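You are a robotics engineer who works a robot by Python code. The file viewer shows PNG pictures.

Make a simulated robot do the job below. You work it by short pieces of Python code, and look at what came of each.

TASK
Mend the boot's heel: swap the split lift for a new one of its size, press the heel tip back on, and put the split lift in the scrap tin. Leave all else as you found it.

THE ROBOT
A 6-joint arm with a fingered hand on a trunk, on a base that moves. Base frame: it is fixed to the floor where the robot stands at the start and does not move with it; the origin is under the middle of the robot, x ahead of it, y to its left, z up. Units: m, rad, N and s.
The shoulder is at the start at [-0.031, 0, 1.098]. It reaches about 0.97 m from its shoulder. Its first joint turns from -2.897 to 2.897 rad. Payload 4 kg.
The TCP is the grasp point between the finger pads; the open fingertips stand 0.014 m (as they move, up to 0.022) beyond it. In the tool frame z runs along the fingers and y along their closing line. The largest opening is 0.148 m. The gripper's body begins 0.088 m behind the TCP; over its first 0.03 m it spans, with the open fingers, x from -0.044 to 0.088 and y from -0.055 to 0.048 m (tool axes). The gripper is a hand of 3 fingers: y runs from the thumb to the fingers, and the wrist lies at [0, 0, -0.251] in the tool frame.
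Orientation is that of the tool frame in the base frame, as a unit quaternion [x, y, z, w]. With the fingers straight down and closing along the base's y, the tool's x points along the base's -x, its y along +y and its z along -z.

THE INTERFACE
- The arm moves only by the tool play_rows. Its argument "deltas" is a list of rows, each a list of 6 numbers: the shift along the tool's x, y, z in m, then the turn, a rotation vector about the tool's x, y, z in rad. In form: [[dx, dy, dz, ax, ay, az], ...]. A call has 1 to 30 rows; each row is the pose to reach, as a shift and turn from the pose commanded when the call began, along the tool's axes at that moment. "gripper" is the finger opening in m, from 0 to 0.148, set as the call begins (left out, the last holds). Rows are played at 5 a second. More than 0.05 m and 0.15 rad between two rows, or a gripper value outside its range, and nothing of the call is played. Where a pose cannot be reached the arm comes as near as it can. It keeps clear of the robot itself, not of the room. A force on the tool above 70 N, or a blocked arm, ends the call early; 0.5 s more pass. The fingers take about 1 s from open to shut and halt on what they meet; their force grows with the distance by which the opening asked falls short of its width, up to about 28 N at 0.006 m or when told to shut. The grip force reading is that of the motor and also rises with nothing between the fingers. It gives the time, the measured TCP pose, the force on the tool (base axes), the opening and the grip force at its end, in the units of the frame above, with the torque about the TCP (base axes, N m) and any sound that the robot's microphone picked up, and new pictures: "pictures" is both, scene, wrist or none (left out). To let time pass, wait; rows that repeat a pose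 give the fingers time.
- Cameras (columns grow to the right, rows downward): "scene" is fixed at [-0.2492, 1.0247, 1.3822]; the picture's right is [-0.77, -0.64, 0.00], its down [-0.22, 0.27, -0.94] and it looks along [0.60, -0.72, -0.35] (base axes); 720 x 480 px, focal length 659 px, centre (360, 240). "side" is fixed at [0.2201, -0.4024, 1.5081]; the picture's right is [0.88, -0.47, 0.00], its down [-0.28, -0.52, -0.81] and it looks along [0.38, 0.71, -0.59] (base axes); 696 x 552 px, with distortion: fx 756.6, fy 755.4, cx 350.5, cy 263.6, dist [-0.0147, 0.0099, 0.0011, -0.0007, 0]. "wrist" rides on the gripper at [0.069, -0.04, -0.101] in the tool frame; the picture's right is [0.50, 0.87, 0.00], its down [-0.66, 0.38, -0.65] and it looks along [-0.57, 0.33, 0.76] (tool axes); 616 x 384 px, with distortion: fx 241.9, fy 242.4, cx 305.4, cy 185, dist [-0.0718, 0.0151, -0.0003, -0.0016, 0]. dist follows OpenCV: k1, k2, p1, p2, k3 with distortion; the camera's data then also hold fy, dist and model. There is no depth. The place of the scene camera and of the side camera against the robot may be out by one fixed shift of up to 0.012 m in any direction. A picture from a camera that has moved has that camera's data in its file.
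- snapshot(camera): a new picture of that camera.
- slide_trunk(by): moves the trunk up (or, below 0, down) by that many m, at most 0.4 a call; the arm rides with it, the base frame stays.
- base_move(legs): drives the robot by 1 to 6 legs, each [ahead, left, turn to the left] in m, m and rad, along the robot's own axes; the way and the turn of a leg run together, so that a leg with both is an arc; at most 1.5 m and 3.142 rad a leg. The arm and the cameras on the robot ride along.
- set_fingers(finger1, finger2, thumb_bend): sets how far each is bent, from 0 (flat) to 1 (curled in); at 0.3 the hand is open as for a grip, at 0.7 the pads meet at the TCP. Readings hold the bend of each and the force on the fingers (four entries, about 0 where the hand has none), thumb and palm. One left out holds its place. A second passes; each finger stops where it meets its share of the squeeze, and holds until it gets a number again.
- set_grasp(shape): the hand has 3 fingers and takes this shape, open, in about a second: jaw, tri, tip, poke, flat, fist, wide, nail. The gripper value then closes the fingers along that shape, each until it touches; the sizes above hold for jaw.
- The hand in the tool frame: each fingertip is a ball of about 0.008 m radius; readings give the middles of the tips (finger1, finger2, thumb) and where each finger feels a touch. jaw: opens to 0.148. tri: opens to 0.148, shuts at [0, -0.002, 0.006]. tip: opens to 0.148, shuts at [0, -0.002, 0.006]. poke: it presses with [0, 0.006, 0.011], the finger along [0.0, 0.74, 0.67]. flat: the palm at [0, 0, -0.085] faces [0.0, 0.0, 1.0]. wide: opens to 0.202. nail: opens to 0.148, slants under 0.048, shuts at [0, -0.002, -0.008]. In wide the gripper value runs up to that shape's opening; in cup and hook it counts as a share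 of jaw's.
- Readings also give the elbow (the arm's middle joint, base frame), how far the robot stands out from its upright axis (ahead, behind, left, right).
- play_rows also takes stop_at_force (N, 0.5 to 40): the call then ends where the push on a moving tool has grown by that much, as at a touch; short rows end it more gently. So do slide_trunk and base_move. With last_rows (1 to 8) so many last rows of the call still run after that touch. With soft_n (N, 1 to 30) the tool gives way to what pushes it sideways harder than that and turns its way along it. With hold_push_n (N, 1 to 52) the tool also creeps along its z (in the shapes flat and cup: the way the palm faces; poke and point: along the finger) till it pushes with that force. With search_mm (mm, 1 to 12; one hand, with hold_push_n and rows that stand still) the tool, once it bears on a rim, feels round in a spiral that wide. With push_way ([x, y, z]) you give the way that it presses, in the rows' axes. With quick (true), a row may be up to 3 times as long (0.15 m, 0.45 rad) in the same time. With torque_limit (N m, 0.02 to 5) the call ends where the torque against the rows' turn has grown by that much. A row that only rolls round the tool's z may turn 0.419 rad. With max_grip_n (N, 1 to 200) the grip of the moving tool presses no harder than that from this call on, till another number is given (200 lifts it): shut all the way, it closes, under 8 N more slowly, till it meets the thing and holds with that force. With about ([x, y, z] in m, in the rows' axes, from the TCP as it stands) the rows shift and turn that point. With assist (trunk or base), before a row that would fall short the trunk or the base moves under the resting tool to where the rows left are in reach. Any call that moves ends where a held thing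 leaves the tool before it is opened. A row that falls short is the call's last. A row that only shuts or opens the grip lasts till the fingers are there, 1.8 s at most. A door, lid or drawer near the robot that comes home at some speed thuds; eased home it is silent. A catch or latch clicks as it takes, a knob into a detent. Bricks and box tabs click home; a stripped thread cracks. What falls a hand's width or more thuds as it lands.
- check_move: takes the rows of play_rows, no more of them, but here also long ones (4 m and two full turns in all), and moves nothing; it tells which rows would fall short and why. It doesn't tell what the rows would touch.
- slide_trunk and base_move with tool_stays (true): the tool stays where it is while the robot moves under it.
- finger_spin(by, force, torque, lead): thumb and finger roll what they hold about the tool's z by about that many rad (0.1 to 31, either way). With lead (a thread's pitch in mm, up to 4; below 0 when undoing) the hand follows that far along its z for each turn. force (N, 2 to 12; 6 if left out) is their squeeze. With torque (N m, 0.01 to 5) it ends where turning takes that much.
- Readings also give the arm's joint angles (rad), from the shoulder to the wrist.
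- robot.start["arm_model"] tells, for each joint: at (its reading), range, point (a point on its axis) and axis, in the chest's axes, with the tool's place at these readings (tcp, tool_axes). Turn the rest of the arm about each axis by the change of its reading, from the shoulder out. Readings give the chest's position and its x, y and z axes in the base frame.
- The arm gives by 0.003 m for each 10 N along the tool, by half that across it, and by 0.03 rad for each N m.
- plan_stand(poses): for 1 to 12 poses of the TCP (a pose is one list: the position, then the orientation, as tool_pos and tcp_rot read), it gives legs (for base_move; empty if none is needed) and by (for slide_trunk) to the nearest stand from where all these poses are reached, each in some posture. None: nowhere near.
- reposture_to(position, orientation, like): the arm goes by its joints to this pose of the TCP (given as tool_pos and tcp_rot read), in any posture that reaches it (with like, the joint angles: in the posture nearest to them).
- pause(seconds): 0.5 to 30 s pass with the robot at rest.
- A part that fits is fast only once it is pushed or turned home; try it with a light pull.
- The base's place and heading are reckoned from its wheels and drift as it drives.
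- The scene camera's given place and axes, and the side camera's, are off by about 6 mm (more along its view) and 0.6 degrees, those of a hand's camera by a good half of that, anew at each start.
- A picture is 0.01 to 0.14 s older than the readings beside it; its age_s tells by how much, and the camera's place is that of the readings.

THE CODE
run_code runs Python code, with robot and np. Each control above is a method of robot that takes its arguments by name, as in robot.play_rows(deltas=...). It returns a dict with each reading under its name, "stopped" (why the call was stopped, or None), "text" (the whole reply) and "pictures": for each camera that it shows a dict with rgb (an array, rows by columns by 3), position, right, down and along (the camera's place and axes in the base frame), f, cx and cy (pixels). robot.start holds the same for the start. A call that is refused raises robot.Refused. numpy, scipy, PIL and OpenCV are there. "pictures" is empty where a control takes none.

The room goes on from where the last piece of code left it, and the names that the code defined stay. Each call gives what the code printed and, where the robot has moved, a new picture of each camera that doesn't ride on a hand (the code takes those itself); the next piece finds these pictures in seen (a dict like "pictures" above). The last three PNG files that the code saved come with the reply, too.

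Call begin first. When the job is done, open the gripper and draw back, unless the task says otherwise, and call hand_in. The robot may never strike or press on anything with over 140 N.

Request:
begin()

```text
The code runs in /workdir/runs/start0.
clock: 0.0
tool_pos: [0.3289, 0.1049, 1.2215]
tcp_rot: [0.0, 1.0, 0.0, 0.0]
contact_force: [-0.1, 0.1, -0.4]
moment: [0.04, 0.01, 0.0]
gripper_width: 0.1479
grasp_force: 0.0
shape: jaw
bend: [0.3, 0.3, 0.3]
finger forces: [0.0, 0.0, 0.0, 0.0, 0.0, 0.1]
fingertips: [[0.0708, 0.0409, 0.0054], [-0.0701, 0.0419, 0.0059], [0.0, -0.0826, 0.006]]
joint angles: [-0.342, -0.176, 0.0, 1.71, -0.052, 1.461, -1.227]
elbow: [-0.0021, -0.009, 1.4722]
trunk travel left (down, up): [-0.25, 0.067]
robot x, y, heading: [0.0011, -0.003, 0.001]
stands out: [0.412, 0.293, 0.337, 0.26]
chest position: [-0.0608, 0.0004, 1.1031]
chest axes: [[0.988, 0.0, -0.1542], [0.0, 1.0, 0.0], [0.1542, 0.0, 0.988]]
at 0 s; pictures: scene, side
```

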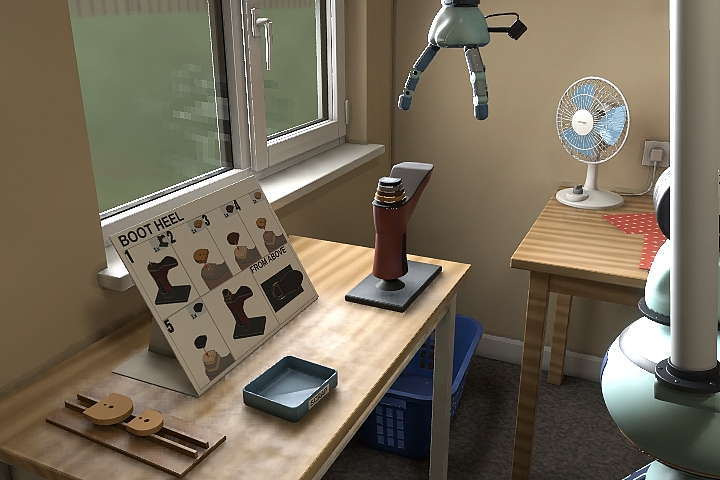

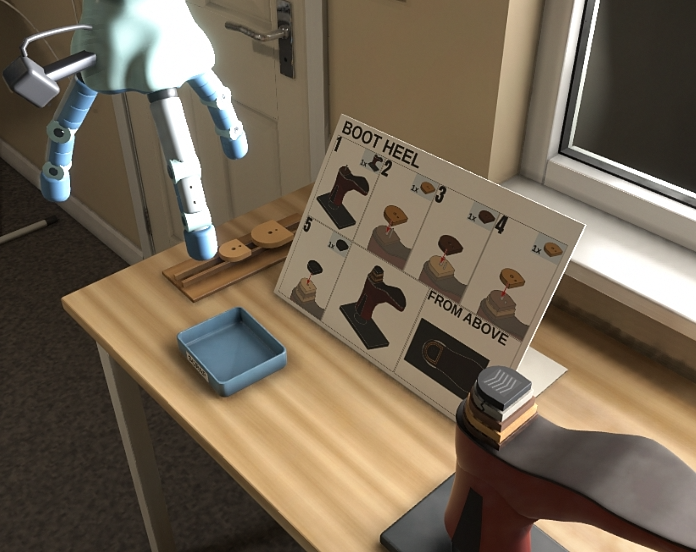

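```python
import numpy as np, cv2, os
from PIL import Image
print({k:v for k,v in robot.start.items() if k not in('pictures','text')})
for k,p in robot.start['pictures'].items():
    print(k,{a:b for a,b in p.items() if a!='rgb'})
def crop(p,box,s,name):
    im=p['rgb'] if isinstance(p,dict) else p
    x0,y0,x1,y1=box
    c=cv2.resize(np.ascontiguousarray(im[y0:y1,x0:x1]),None,fx=s,fy=s,interpolation=cv2.INTER_CUBIC)
    Image.fromarray(c).save(name)
P=robot.start['pictures']
crop(P['side'],(270,100,600,430),3,'a.png')
crop(P['side'],(440,350,560,470),8,'b.png')
crop(P['scene'],(350,150,450,250),8,'c.png')
```

```text
{'stopped': None, 'clock': 0.0, 'tool_pos': [0.3289, 0.1049, 1.2215], 'tcp_rot': [0.0, 1.0, 0.0, 0.0], 'contact_force': [-0.1, 0.1, -0.4], 'moment': [0.04, 0.01, 0.0], 'gripper_width': 0.1479, 'grasp_force': 0.0, 'shape': 'jaw', 'bend': [0.3, 0.3, 0.3], 'finger forces': [0.0, 0.0, 0.0, 0.0, 0.0, 0.1], 'fingertips': [[0.0708, 0.0409, 0.0054], [-0.0701, 0.0419, 0.0059], [0.0, -0.0826, 0.006]], 'joint angles': [-0.342, -0.176, 0.0, 1.71, -0.052, 1.461, -1.227], 'elbow': [-0.0021, -0.009, 1.4722], 'trunk travel left (down, up)': [-0.25, 0.067], 'robot x, y, heading': [0.0011, -0.003, 0.001], 'stands out': [0.412, 0.293, 0.337, 0.26], 'chest position': [-0.0608, 0.0004, 1.1031], 'chest axes': [[0.988, 0.0, -0.1542], [0.0, 1.0, 0.0], [0.1542, 0.0, 0.988]], 'arm_model': {'at': [-0.34156, -0.1761, 0.0, 1.71025, -0.05201, 1.46119, -1.22732], 'range': [[-2.86234, 2.86234], [-1.46608, 2.05949], [0.0, 0.0], [0.03491, 2.56563], [-2.86234, 2.86234], [-2.00713, 2.00713], [-3.00197, 3.00197]], 'point': [[0.03, 0.0, -0.1675], [0.03, 0.0, 0.0], [0.0115, -0.0066, 0.1106], [0.0035, -0.0094, 0.3753], [0.1063, 0.0271, 0.4173], [0.3276, 0.1058, 0.4259], [0.3384, 0.1058, 0.3567]],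 'axis': [[0.0, 0.0, -1.0], [-0.335, 0.9422, 0.0], [0.0, 0.0, 0.0], [-0.335, 0.9422, 0.0], [0.9416, 0.3348, 0.0365], [-0.3327, 0.9416, -0.052], [0.1544, 0.0, -0.988]], 'slides': [False, False, False, False, False, False, False], 'tcp': [0.3663, 0.1058, 0.1782], 'tool_axes': [[-0.988, 0.0001, -0.1544], [0.0001, 1.0, 0.0], [0.1544, 0.0, -0.988]]}}
scene {'position': array([-0.2492,  1.0247,  1.3822]), 'right': array([-0.7654, -0.6436,  0.    ]), 'down': array([-0.2244,  0.2669, -0.9372]), 'along': array([ 0.6032, -0.7173, -0.3487]), 'f': 659.4, 'cx': 360.0, 'cy': 240.0, 'age_s': 0.095}
wrist {'position': array([0.26  , 0.0679, 1.3235]), 'right': array([-0.5004,  0.8659, -0.0009]), 'down': array([0.6548, 0.3791, 0.6538]), 'along': array([ 0.5665,  0.3265, -0.7567]), 'f': 241.9, 'cx': 305.4, 'cy': 185.0, 'fy': 242.4, 'dist': array([-0.0718,  0.0151, -0.0003, -0.0016,  0.    ]), 'model': 'radial', 'age_s': 0.092}
side {'position': array([ 0.2201, -0.4024,  1.5081]), 'right': array([ 0.8836, -0.4683,  0.    ]), 'down': array([-0.2764, -0.5216, -0.8072]), 'along': array([ 0.378 ,  0.7132, -0.5903]), 'f': 756.6, 'cx': 350.5, 'cy': 263.6, 'fy': 755.4, 'dist': array([-0.0147,  0.0099,  0.0011, -0.0007,  0.    ]), 'model': 'radial', 'age_s': 0.095}
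at 0 s; pictures: a.png, b.png, c.png
```

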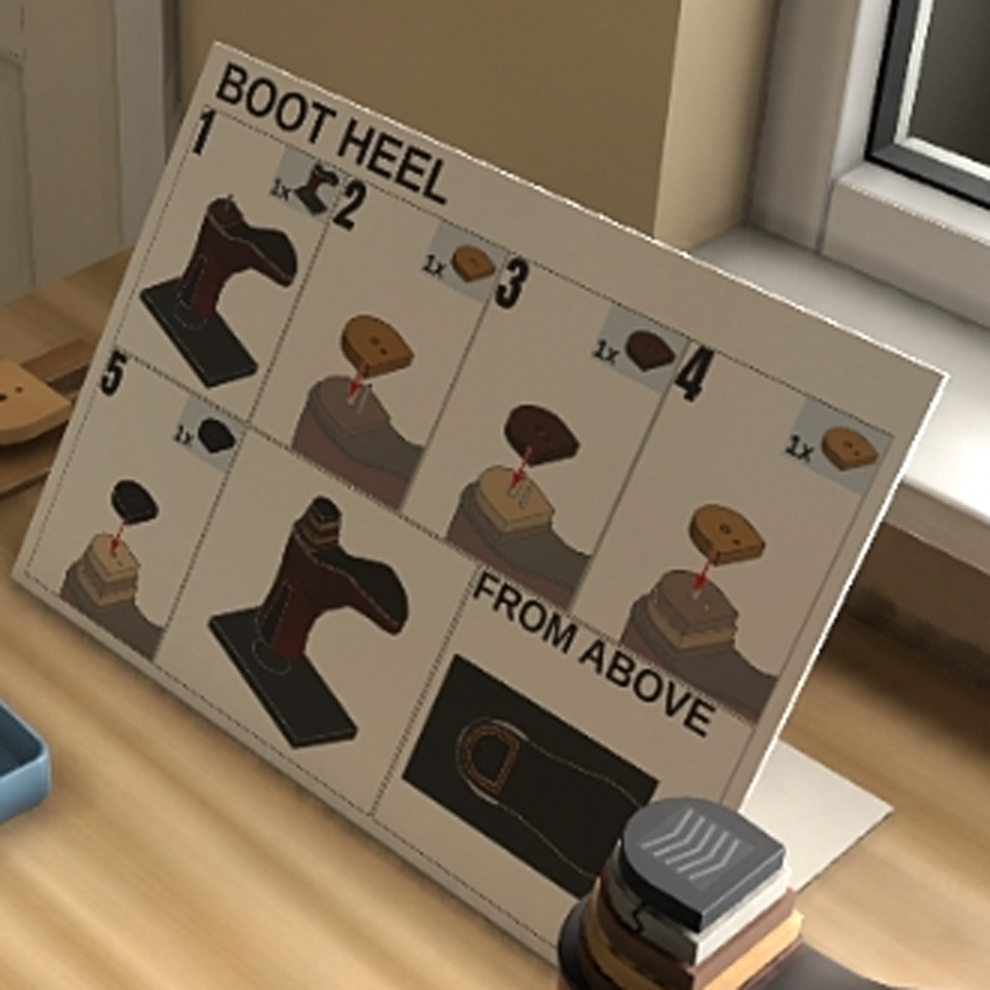

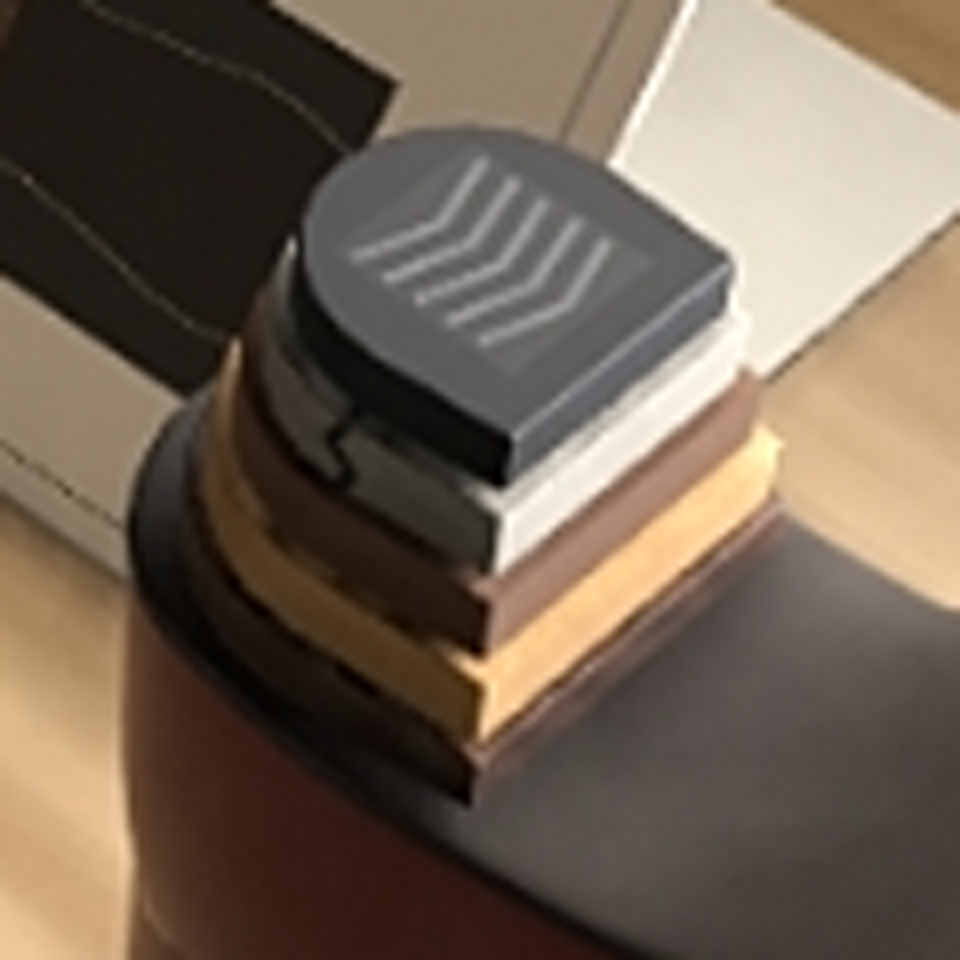

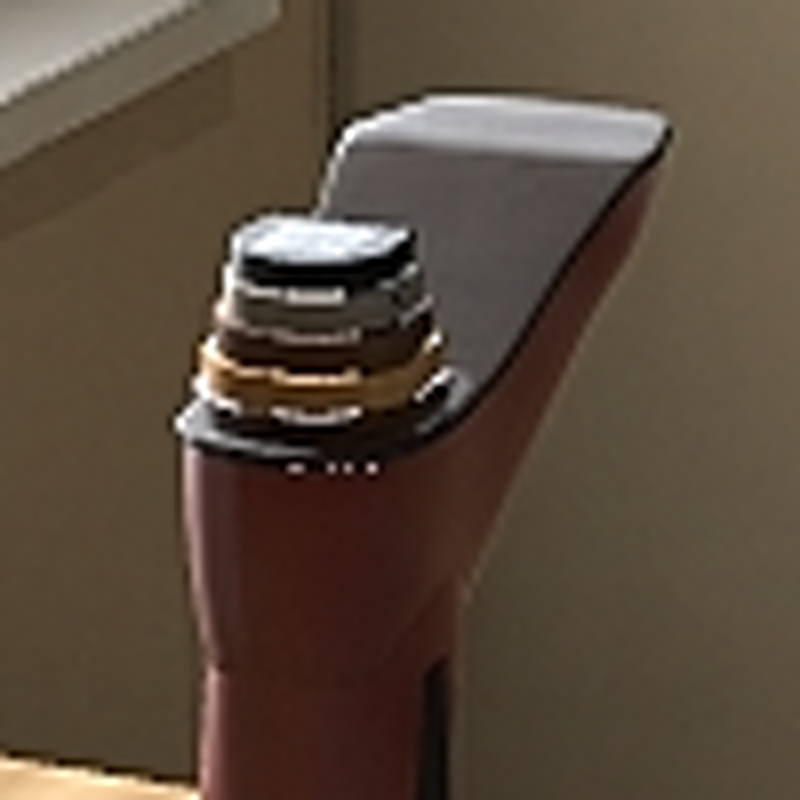

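```python
crop(P['scene'],(30,340,350,480),4,'a.png')
crop(P['side'],(150,200,320,410),5,'b.png')
crop(P['wrist'],(0,0,616,384),2,'c.png')
def ray(p,u,v):
    fx=p['f']; fy=p.get('fy',fx)
    if 'dist' in p:
        K=np.array([[fx,0,p['cx']],[0,fy,p['cy']],[0,0,1]])
        x,y=cv2.undistortPointsIter(np.array([[[u,v]]],float),K,np.array(p['dist'],float),None,None,(3,50,1e-9))[0,0]
    else: x,y=(u-p['cx'])/fx,(v-p['cy'])/fy
    d=np.array(p['right'])*x+np.array(p['down'])*y+np.array(p['along'])
    return np.array(p['position'],float),d/np.linalg.norm(d)
def tri(obs):
    A=np.zeros((3,3));b=np.zeros(3);rs=[]
    for p,u,v in obs:
        o,d=ray(p,u,v);M=np.eye(3)-np.outer(d,d);A+=M;b+=M@o;rs.append((o,M))
    X=np.linalg.solve(A,b)
    return X,[round(float(np.linalg.norm(M@(X-o))),4) for o,M in rs]
def onz(p,u,v,z):
    o,d=ray(p,u,v);return o+d*(z-o[2])/d[2]
def proj(p,X):
    X=np.atleast_2d(X)-np.array(p['position']);c=np.stack([X@np.array(p['right']),X@np.array(p['down']),X@np.array(p['along'])],1)
    x=c[:,0]/c[:,2];y=c[:,1]/c[:,2]
    if 'dist' in p:
        k1,k2,p1,p2,k3=p['dist'];r2=x*x+y*y;g=1+k1*r2+k2*r2*r2+k3*r2**3
        x,y=x*g+2*p1*x*y+p2*(r2+2*x*x),y*g+p1*(r2+2*y*y)+2*p2*x*y
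    return np.stack([x*p['f']+p['cx'],y*p.get('fy',p['f'])+p['cy']],1)
np.set_printoptions(precision=4,suppress=True,linewidth=150)
S,D=P['scene'],P['side']
print('tip',tri([(S,390.5,180),(D,504,382)]))
print('board TL',tri([(S,110,237),(D,342,114)]))
print('board TR',tri([(S,254,176),(D,585,225)]))
print('board BL',tri([(S,199,396),(D,275,293)]))
print('lift big',tri([(S,108,406),(D,270,232)]))
print('lift small',tri([(S,145,421),(D,234,249)]))
print('tin',tri([(S,290,381),(D,232,345)]))
print('rack corner',tri([(S,181,476),(D,163,273)]))
```

```text
tip (array([ 0.5659, -0.0403,  1.0205]), [0.0034, 0.0034])
board TL (array([0.6961, 0.5243, 1.0206]), [0.0024, 0.0024])
board TR (array([0.8079, 0.1224, 1.0207]), [0.0027, 0.0027])
board BL (array([0.5539, 0.484 , 0.762 ]), [0.0012, 0.0012])
lift big (array([0.6031, 0.614 , 0.7879]), [0.0005, 0.0005])
lift small (array([0.5306, 0.5971, 0.7856]), [0.0005, 0.0005])
tin (array([0.4448, 0.3792, 0.7834]), [0.0001, 0.0001])
rack corner (array([0.4131, 0.6196, 0.7623]), [0.0002, 0.0002])
at 0 s; pictures: a.png, b.png, c.png
```

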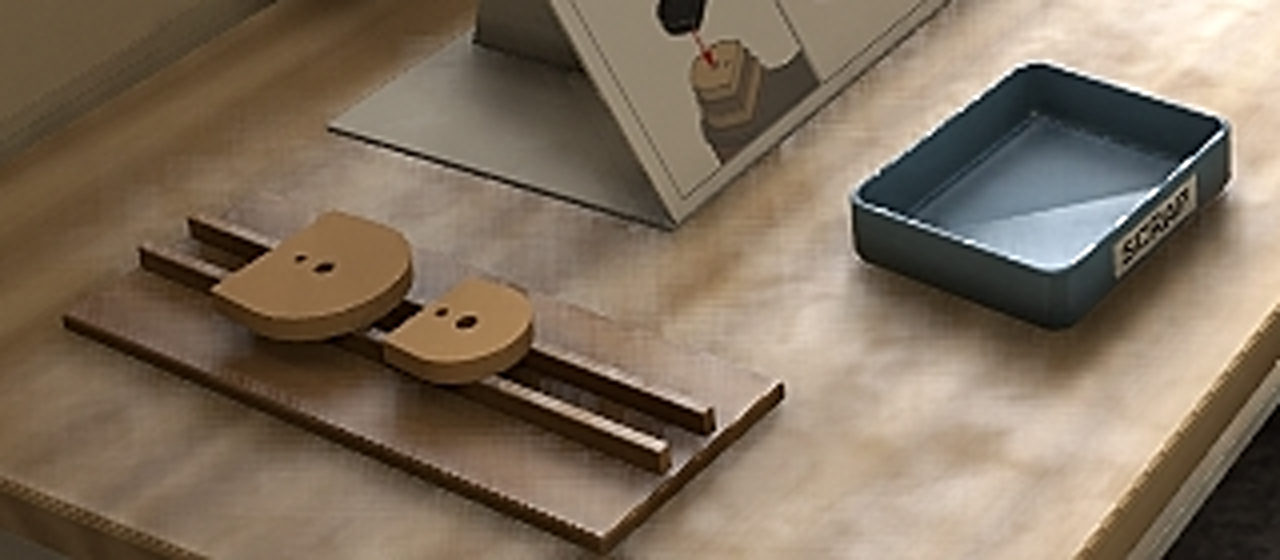

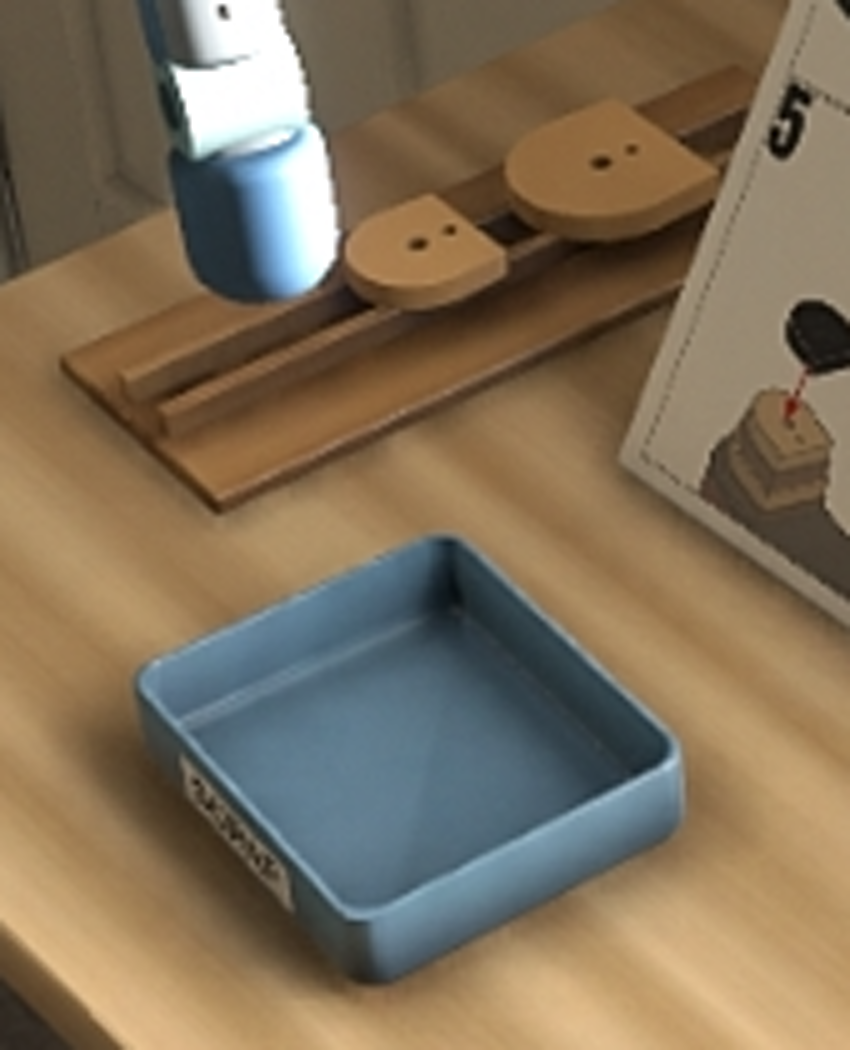

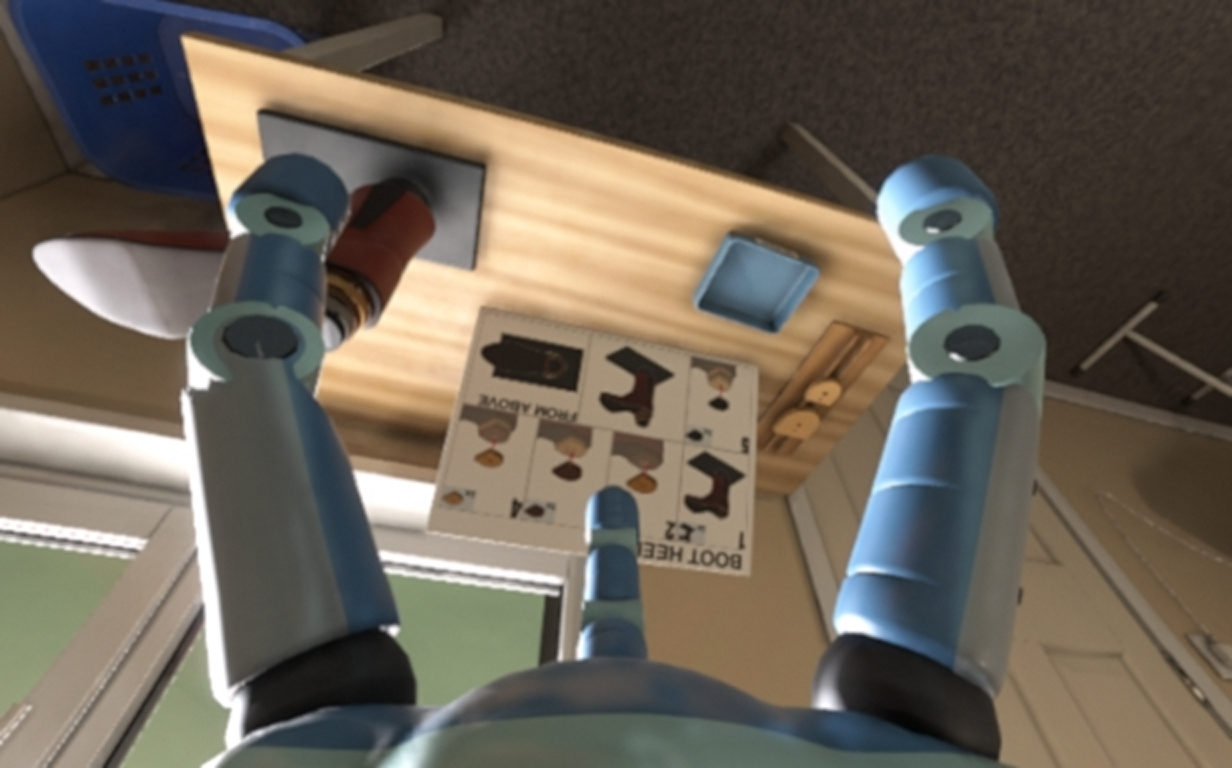

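```python
from scipy.spatial.transform import Rotation as Rot
st={'r':robot.start,'p':np.array(robot.start['tool_pos']),'R':Rot.from_quat(robot.start['tcp_rot'])}
def Rdown(yaw_deg):  # yaw 0: tool y along +y base
    return Rot.from_euler('z',yaw_deg,degrees=True)*Rot.from_quat([0,1,0,0])
def rows_to(p,R,step=0.03,astep=0.12,p0=None,R0=None):
    p0=st['p'] if p0 is None else p0;R0=st['R'] if R0 is None else R0
    d=R0.inv().apply(np.array(p)-p0);a=(R0.inv()*R).as_rotvec()
    n=max(1,int(np.ceil(max(np.linalg.norm(d)/step,np.linalg.norm(a)/astep)-1e-9)))
    return [list(map(float,np.r_[d,a]*(i+1)/n)) for i in range(n)]
def brief(r):
    ks=['stopped','clock','tool_pos','tcp_rot','contact_force','moment','gripper_width','grasp_force','finger forces']
    print({k:r.get(k) for k in ks})
# corners in side view
def sp(x,y): return 440+(x+0.5)/8-0.5,350+(y+0.5)/8-0.5
for nm,z,a,b in [('tip',1.0205,(512,432),(735,262)),('grey',1.0135,(498,510),(748,322)),('brown',1.004,(487,597),(762,385)),('tan',0.995,(478,678),(783,440))]:
    A=onz(D,*sp(*a),z);B=onz(D,*sp(*b),z);print(nm,A,B,np.linalg.norm(A-B),np.degrees(np.arctan2(*(B-A)[[1,0]])))
def sp2(x,y): return 150+(x+0.5)/5-0.5,200+(y+0.5)/5-0.5
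for nm,z,a,b in [('small',0.787,(432,194),(508,252)),('big',0.787,(615,98),(718,172))]:
    A=onz(D,*sp2(*a),z);B=onz(D,*sp2(*b),z);print(nm,A,B,np.linalg.norm(A-B),np.degrees(np.arctan2(*(B-A)[[1,0]])))
for p,yaw in [((0.566,-0.04,1.10),15),((0.566,-0.04,1.0),15),((0.53,0.597,0.85),105),((0.53,0.597,0.785),105),((0.445,0.38,0.8),60)]:
    d=st['R'].inv().apply(np.array(p)-st['p']);a=(st['R'].inv()*Rdown(yaw)).as_rotvec()
    print(p,robot.check_move(deltas=[list(map(float,np.r_[d,a]))])['text'])
print(robot.plan_stand(poses=[list(p)+list(Rdown(y).as_quat()) for p,y in [((0.566,-0.04,1.10),15),((0.566,-0.04,1.0),15),((0.53,0.597,0.85),105),((0.53,0.597,0.785),105),((0.445,0.38,0.8),60)]]))
```

```text
tip [ 0.5534 -0.0586  1.0205] [ 0.5914 -0.0495  1.0205] 0.039096648717306115 13.463672188306191
grey [ 0.5498 -0.0623  1.0135] [ 0.592  -0.0527  1.0135] 0.0433081859807871 12.83635109644165
brown [ 0.5473 -0.0654  1.004 ] [ 0.5942 -0.0545  1.004 ] 0.04819195303049298 13.10442594773764
tan [ 0.5451 -0.0684  0.995 ] [ 0.5975 -0.0563  0.995 ] 0.05377752510022107 13.08666763774709
small [0.5446 0.6235 0.787 ] [0.5545 0.5796 0.787 ] 0.045044672555421925 -77.25793160952504
big [0.623  0.6498 0.787 ] [0.6356 0.5903 0.787 ] 0.06080490165192532 -77.98868708810548
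(0.566, -0.04, 1.1) every row is in reach
fingertips at the last pose, as now bent (base frame): [[0.487, -0.018, 1.095], [0.624, 0.019, 1.095], [0.587, -0.118, 1.095]]
(0.566, -0.04, 1.0) every row is in reach
fingertips at the last pose, as now bent (base frame): [[0.487, -0.018, 0.995], [0.624, 0.019, 0.995], [0.587, -0.118, 0.995]]
(0.53, 0.597, 0.85) would fall short: row 1 (row 1: the arm is stretched; short by 0.131 m and 0.367 rad; no clear posture reaches the last pose from here; it does with the base 0.141 m ahead and 0.141 to the left; with assist the robot looks for a place from which the rows are in reach)
fingertips at the last pose, as now bent (base frame): [[0.509, 0.519, 0.845], [0.472, 0.656, 0.845], [0.609, 0.619, 0.845]]
(0.53, 0.597, 0.785) would fall short: row 1 (row 1: the arm is stretched; short by 0.134 m and 0.349 rad; no clear posture reaches the last pose from here; it does with the base 0.141 m ahead and 0.141 to the left; with assist the robot looks for a place from which the rows are in reach)
fingertips at the last pose, as now bent (base frame): [[0.509, 0.519, 0.78], [0.472, 0.656, 0.78], [0.609, 0.619, 0.78]]
(0.445, 0.38, 0.8) every row is in reach
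fingertips at the last pose, as now bent (base frame): [[0.374, 0.34, 0.795], [0.445, 0.463, 0.795], [0.516, 0.34, 0.795]]
{'stopped': None, 'text': 'legs: [[0.225, 0.15, 0.0]]\nby: 0.0', 'legs': [[0.225, 0.15, 0.0]], 'by': 0.0, 'pictures': {}}
at 0 s; pictures: scene, side
```

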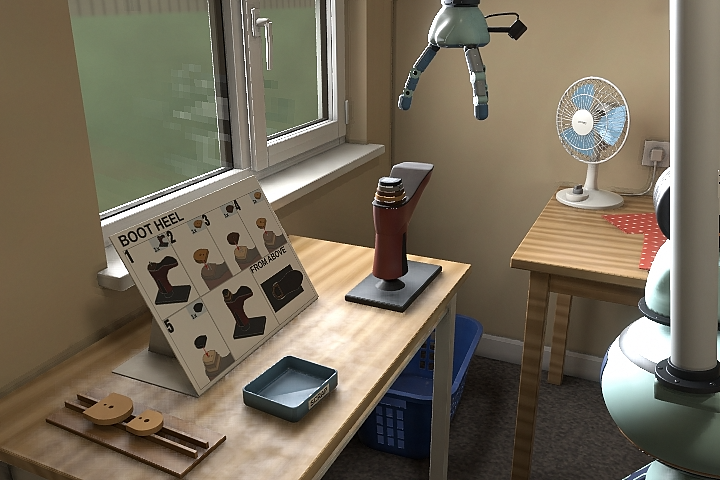

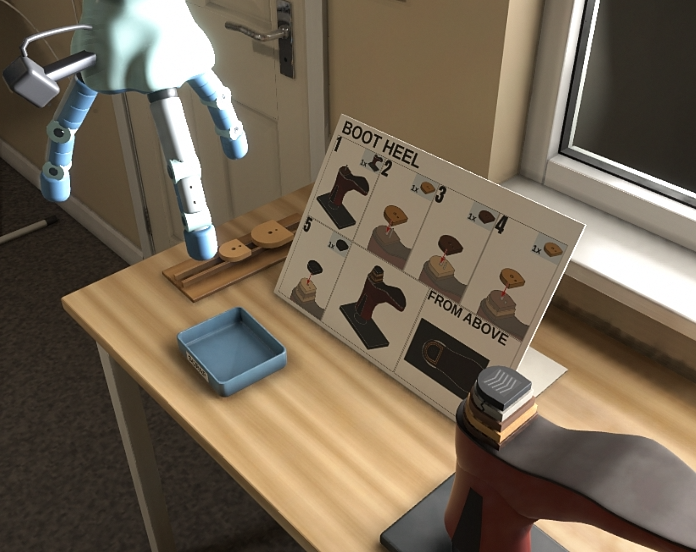

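```python
for u,v in [(470,264),(400,355),(310,478),(290,236),(0,447)]: print('scene',onz(S,u,v,0.76))
for u,v in [(62,299),(200,440),(300,545)]: print('side',onz(D,u,v,0.76))
W=P['wrist']
for u,v in [(181,34),(500,118),(870,215)]: print('wrist',onz(W,u/2,v/2,0.76))
print('leg feet',onz(W,440/2,25/2,0),onz(W,790/2,128/2,0))
for pose in [[(0.566,-0.04,1.15),13],[(0.53,0.597,0.785),103]]:
    print(robot.plan_stand(poses=[list(pose[0])+list(Rdown(pose[1]).as_quat())])['text'])
am=robot.start['arm_model'];pt=np.array(am['point'])
print(np.linalg.norm(pt[3]-pt[1]),np.linalg.norm(pt[5]-pt[3]),np.linalg.norm(np.array(am['tcp'])-pt[5]))
crop(S,(560,0,720,480),2,'a.png')
```

```text
scene [ 0.5104 -0.2999  0.76  ]
scene [0.3797 0.1624 0.76  ]
scene [0.2763 0.5065 0.76  ]
scene [ 0.9948 -0.1554  0.76  ]
scene [0.6708 0.7516 0.76  ]
side [0.2532 0.631  0.76  ]
side [0.3523 0.2552 0.76  ]
side [0.4014 0.0593 0.76  ]
wrist [ 0.512  -0.2858  0.76  ]
wrist [0.4313 0.0286 0.76  ]
wrist [0.3033 0.462  0.76  ]
leg feet [ 0.5421 -0.2223  0.    ] [0.3077 0.628  0.    ]
legs: [[0.15, 0.0, 0.0]]
by: 0.0
legs: [[0.15, 0.225, 0.0]]
by: 0.0
0.37635183007393497 0.34766680888459855 0.2507049660457487
at 0 s; pictures: scene, side, a.png
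```

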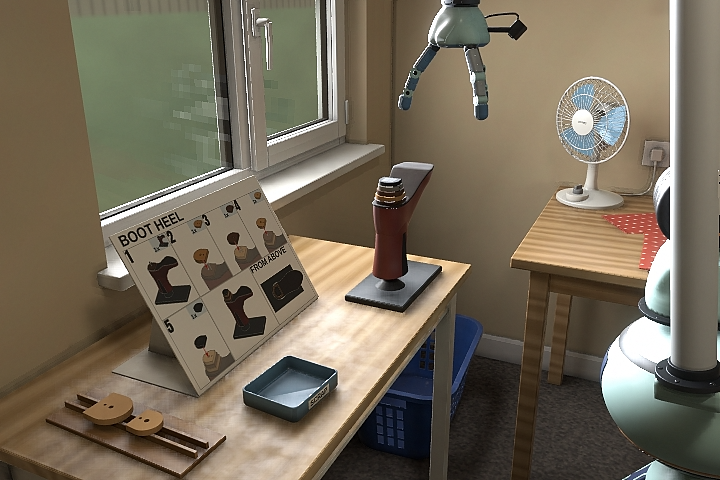

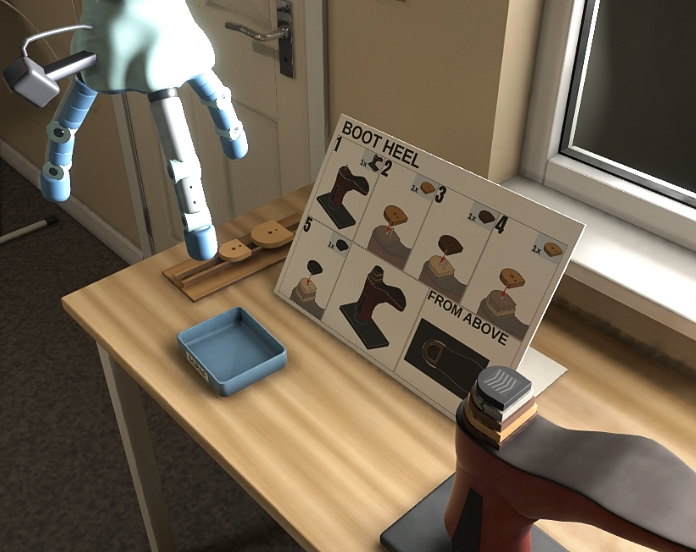

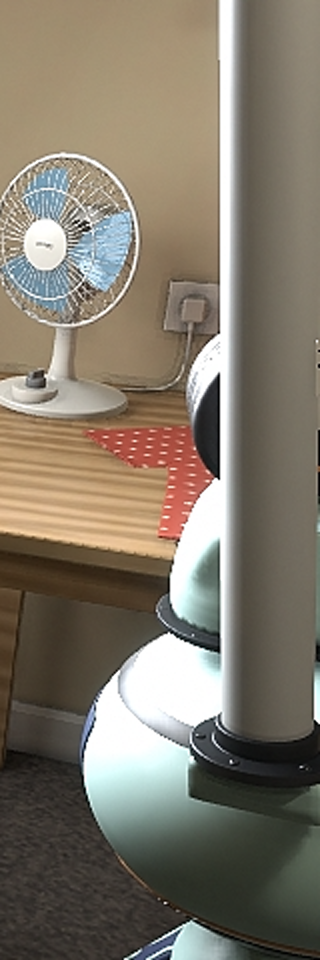

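```python
r=robot.base_move(legs=[[0.075,0.21,0.0]])
print(r['text'])
def sync(r):
    st['r']=r;st['p']=np.array(r['tool_pos']);st['R']=Rot.from_quat(r['tcp_rot'])
sync(r)
def chk(p,R):
    d=st['R'].inv().apply(np.array(p)-st['p']);a=(st['R'].inv()*R).as_rotvec()
    return robot.check_move(deltas=[list(map(float,np.r_[d,a]))])['text']
for p,yaw in [((0.566,-0.04,1.15),13),((0.566,-0.04,1.0),13),((0.53,0.597,0.9),103),((0.53,0.597,0.785),103),((0.53,0.597,0.785),-77),((0.445,0.38,0.8),60)]:
    print(p,yaw,chk(p,Rdown(yaw)))
```

```text
clock: 2.3
tool_pos: [0.4057, 0.3185, 1.2217]
tcp_rot: [0.0, 1.0, -0.001, 0.0]
contact_force: [-0.2, 0.2, 0.6]
moment: [-0.03, 0.0, -0.03]
gripper_width: 0.1479
grasp_force: 0.0
shape: jaw
bend: [0.3, 0.3, 0.3]
finger forces: [0.0, 0.0, 0.1, 0.0, 0.1, 0.0]
fingertips: [[0.0708, 0.0409, 0.0054], [-0.0701, 0.0419, 0.0059], [0.0, -0.0826, 0.006]]
joint angles: [-0.342, -0.176, 0.0, 1.71, -0.052, 1.461, -1.227]
elbow: [0.0744, 0.2013, 1.4753]
trunk travel left (down, up): [-0.25, 0.067]
robot x, y, heading: [0.0757, 0.2095, -0.002]
stands out: [0.413, 0.292, 0.339, 0.26]
chest position: [0.0165, 0.2131, 1.1031]
chest axes: [[0.9879, 0.0005, -0.1549], [-0.0007, 1.0, -0.0011], [0.1549, 0.0012, 0.9879]]
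(0.566, -0.04, 1.15) 13 every row is in reach
fingertips at the last pose, as now bent (base frame): [[0.486, -0.016, 1.144], [0.625, 0.016, 1.144], [0.583, -0.12, 1.144]]
(0.566, -0.04, 1.0) 13 every row is in reach
fingertips at the last pose, as now bent (base frame): [[0.486, -0.016, 0.994], [0.625, 0.016, 0.994], [0.583, -0.12, 0.994]]
(0.53, 0.597, 0.9) 103 every row is in reach
fingertips at the last pose, as now bent (base frame): [[0.504, 0.519, 0.895], [0.472, 0.657, 0.895], [0.608, 0.616, 0.895]]
(0.53, 0.597, 0.785) 103 every row is in reach
fingertips at the last pose, as now bent (base frame): [[0.504, 0.519, 0.78], [0.472, 0.657, 0.78], [0.608, 0.616, 0.78]]
(0.53, 0.597, 0.785) -77 every row is in reach
fingertips at the last pose, as now bent (base frame): [[0.552, 0.676, 0.78], [0.584, 0.537, 0.78], [0.448, 0.579, 0.78]]
(0.445, 0.38, 0.8) 60 every row is in reach
fingertips at the last pose, as now bent (base frame): [[0.373, 0.339, 0.795], [0.443, 0.462, 0.795], [0.515, 0.339, 0.795]]
at 2 s; pictures: scene, side
```

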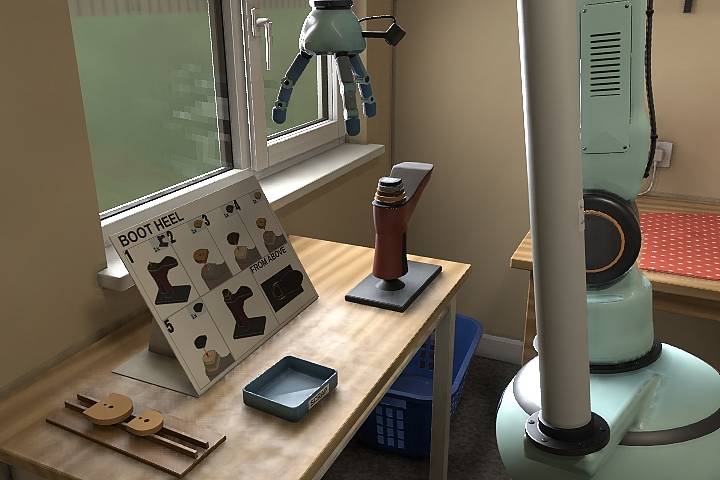

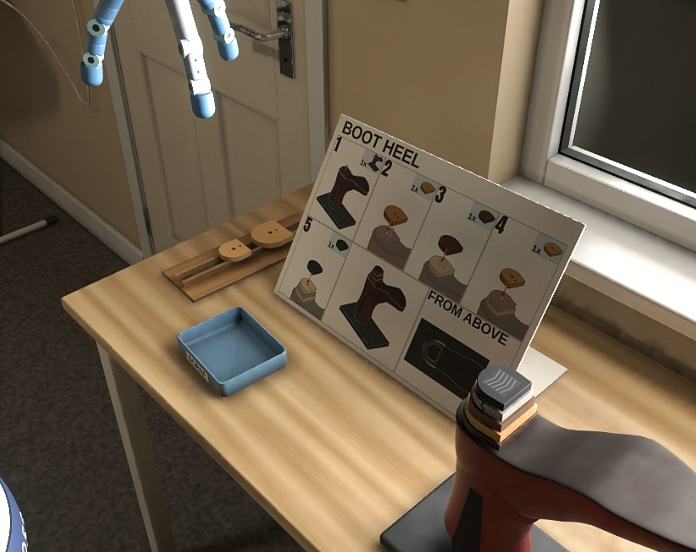

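```python
LOG=[]
def go(p=None,R=None,step=0.03,astep=0.12,hold=0,pics=None,quiet=False,**kw):
    p=st['p'].copy() if p is None else np.array(p,float);R=st['R'] if R is None else R
    rows=rows_to(p,R,step,astep);rows+= [rows[-1]]*hold
    assert len(rows)<=30,len(rows)
    if pics: kw['pictures']=pics
    r=robot.play_rows(deltas=rows,**kw)
    st['r']=r
    if r['stopped']: sync(r)
    else: st['p']=p;st['R']=R
    LOG.append(r)
    if not quiet:
        Rm=Rot.from_quat(r['tcp_rot'])
        print('pos',r['tool_pos'],'err mm',np.round((np.array(r['tool_pos'])-p)*1000,1),'rot err deg',np.round(np.degrees((Rm*R.inv()).as_rotvec()),2),'F',r['contact_force'],'M',r['moment'],'w',r['gripper_width'],'g',r['grasp_force'],'ff',r['finger forces'],'stop',r['stopped'], [l for l in r['text'].split('\n') if 'sound' in l or 'hear' in l])
    return r
def snap(c):
    r=robot.snapshot(camera=c);return r['pictures'][c]
def full(p,name,s=2): crop(p,(0,0,p['rgb'].shape[1],p['rgb'].shape[0]),s,name)
r=go((0.566,-0.04,1.2),Rdown(13))
r=go((0.566,-0.04,1.12),Rdown(13),hold=2)
print(r['text'])
w1=snap('wrist');full(w1,'a.png')
print({a:b for a,b in w1.items() if a!='rgb'})
```

```text
pos [0.5644, -0.0399, 1.2005] err mm [-1.6  0.1  0.5] rot err deg [ 0.01 -0.11 -0.14] F [0.3, -0.5, 0.8] M [0.03, -0.01, 0.0] w 0.1479 g 0.1 ff [0.1, 0.0, 0.0, 0.0, 0.1, 0.0] stop None []
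pos [0.5652, -0.0411, 1.1192] err mm [-0.8 -1.1 -0.8] rot err deg [ 0.01 -0.11 -0.14] F [-0.4, -0.2, -0.6] M [0.0, 0.01, -0.01] w 0.1479 g 0.2 ff [0.1, 0.0, 0.0, 0.1, 0.0, 0.0] stop None []
clock: 7.4
tool_pos: [0.5652, -0.0411, 1.1192]
tcp_rot: [-0.112, 0.994, 0.0, 0.001]
contact_force: [-0.4, -0.2, -0.6]
mean force: [-0.03, -0.2, 0.05]
moment: [0.0, 0.01, -0.01]
gripper_width: 0.1479
grasp_force: 0.2
shape: jaw
bend: [0.3, 0.3, 0.3]
finger forces: [0.1, 0.0, 0.0, 0.1, 0.0, 0.0]
fingertips: [[0.0708, 0.0409, 0.0054], [-0.0701, 0.0419, 0.0059], [0.0, -0.0826, 0.006]]
joint angles: [0.49, 0.424, 0.0, 1.19, 0.075, 1.389, -2.295]
elbow: [0.2591, 0.1242, 1.3938]
joints allow a turn about the tool's z of: [5.236, -0.698]
trunk travel left (down, up): [-0.25, 0.067]
robot x, y, heading: [0.0728, 0.2097, 0.001]
stands out: [0.562, 0.293, 0.337, 0.343]
chest position: [0.0144, 0.2119, 1.1019]
chest axes: [[0.9881, 0.0007, -0.1541], [-0.0007, 1.0, -0.0001], [0.1541, 0.0002, 0.9881]]
{'position': array([ 0.5067, -0.0937,  1.2199]), 'right': array([-0.6815,  0.7317, -0.0001]), 'down': array([0.5519, 0.5142, 0.6565]), 'along': array([ 0.4805,  0.4474, -0.7543]), 'f': 241.9, 'cx': 305.4, 'cy': 185.0, 'fy': 242.4, 'dist': array([-0.0718,  0.0151, -0.0003, -0.0016,  0.    ]), 'model': 'radial', 'age_s': 0.086}
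at 7 s; pictures: scene, side, a.png
```

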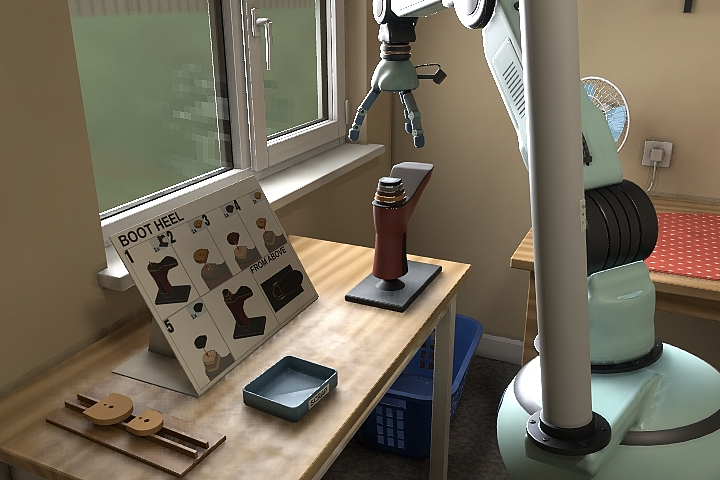

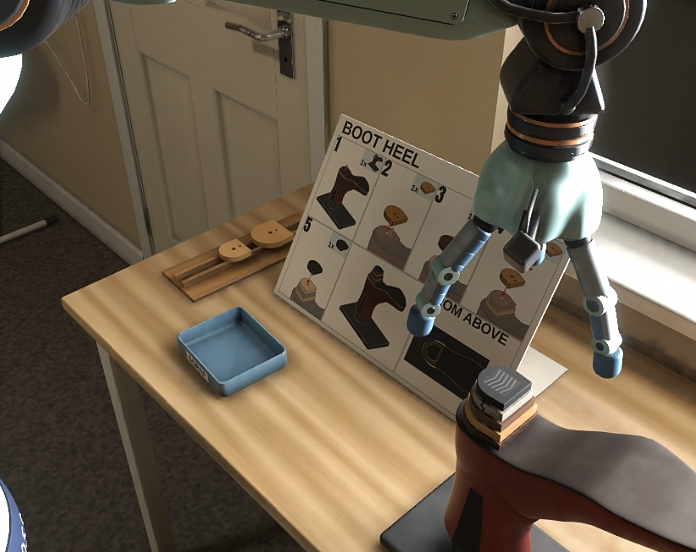

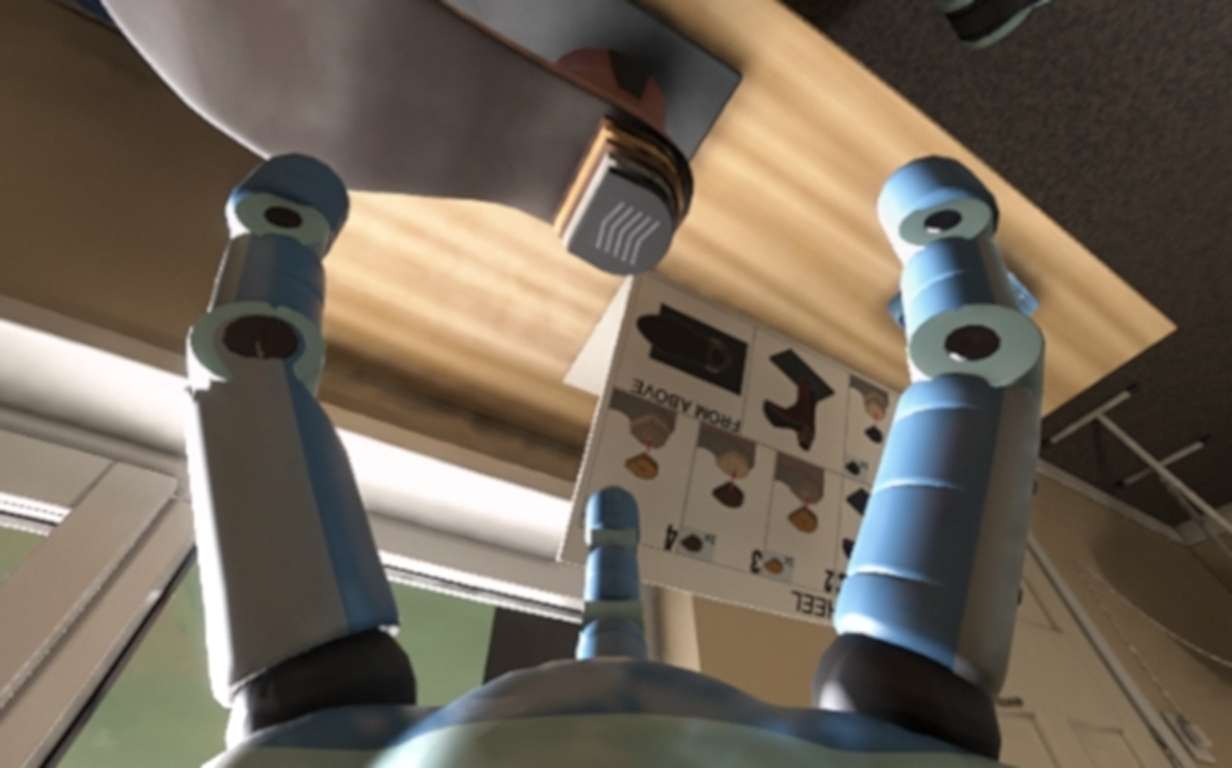

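```python
def grip(w,n=1,**kw):
    r=robot.play_rows(deltas=[[0.]*6]*n,gripper=w,**kw);st['r']=r;LOG.append(r)
    if r['stopped']: print('STOP',r['stopped']);sync(r)
    return r
tiles=[];tiles2=[]
for shape in ['tri','tip','nail']:
    r=robot.set_grasp(shape=shape)
    row=[];row2=[]
    for w in [0.07,0.05,0.04,0.03]:
        r=grip(w,2)
        print(shape,w,r['gripper_width'],r['bend'],r['fingertips'],r['tool_pos'])
        if w in(0.05,0.03):
            row.append(cv2.resize(snap('side')['rgb'][220:380,440:600],None,fx=3,fy=3,interpolation=cv2.INTER_CUBIC))
            row2.append(snap('wrist')['rgb'])
    tiles.append(np.vstack(row));tiles2.append(np.hstack(row2))
Image.fromarray(np.hstack(tiles)).save('a.png');Image.fromarray(np.vstack(tiles2)).save('b.png')
```

```text
tri 0.07 0.0696 [0.51, 0.51, 0.51] [[0.0367, 0.0205, 0.0059], [-0.0373, 0.0217, 0.0064], [-0.0001, -0.0428, 0.0061]] [0.5653, -0.0412, 1.1194]
tri 0.05 0.0488 [0.57, 0.57, 0.57] [[0.0274, 0.0151, 0.0066], [-0.0285, 0.0162, 0.006], [0.0008, -0.0334, 0.0057]] [0.5653, -0.0412, 1.1194]
tri 0.04 0.0395 [0.6, 0.6, 0.6] [[0.0241, 0.0138, 0.0049], [-0.0235, 0.0139, 0.0046], [0.0, -0.0275, 0.0066]] [0.5653, -0.0412, 1.1194]
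tri 0.03 0.0301 [0.62, 0.62, 0.62] [[0.0208, 0.0111, 0.0054], [-0.0203, 0.0118, 0.0066], [-0.001, -0.0229, 0.0061]] [0.5653, -0.0412, 1.1194]
tip 0.07 0.069 [0.52, 0.51, 0.51] [[0.0363, 0.0209, 0.0056], [-0.0371, 0.0211, 0.0062], [0.0004, -0.0427, 0.0062]] [0.5653, -0.0412, 1.1194]
tip 0.05 0.0483 [0.57, 0.57, 0.57] [[0.0286, 0.0162, 0.0058], [-0.0277, 0.0157, 0.0058], [-0.0004, -0.0327, 0.0058]] [0.5653, -0.0412, 1.1194]
tip 0.04 0.0395 [0.6, 0.59, 0.59] [[0.0228, 0.0137, 0.0069], [-0.0239, 0.0142, 0.0052], [-0.0007, -0.0277, 0.0059]] [0.5653, -0.0412, 1.1194]
tip 0.03 0.0247 [0.72, 0.72, 0.65] [[0.0076, 0.0032, 0.0002], [-0.0075, 0.0044, 0.0002], [-0.0007, -0.0114, 0.0022]] [0.5653, -0.0412, 1.1194]
nail 0.07 0.0701 [0.52, 0.52, 0.5] [[0.0357, 0.0213, 0.0042], [-0.0366, 0.02, 0.0055], [-0.0001, -0.042, 0.0048]] [0.5653, -0.0412, 1.1194]
nail 0.05 0.0497 [0.6, 0.6, 0.49] [[0.0281, 0.0157, -0.007], [-0.0284, 0.0152, -0.0071], [0.0001, -0.0326, -0.0071]] [0.5653, -0.0412, 1.1194]
nail 0.04 0.038 [0.64, 0.64, 0.52] [[0.0241, 0.014, -0.0084], [-0.0245, 0.0135, -0.0079], [0.0007, -0.0268, -0.0086]] [0.5653, -0.0412, 1.1194]
nail 0.03 0.0269 [0.68, 0.68, 0.55] [[0.0177, 0.0115, -0.0086], [-0.0195, 0.011, -0.0086], [0.0002, -0.0226, -0.0079]] [0.5653, -0.0412, 1.1194]
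at 27 s; pictures: scene, side, a.png, b.png
```

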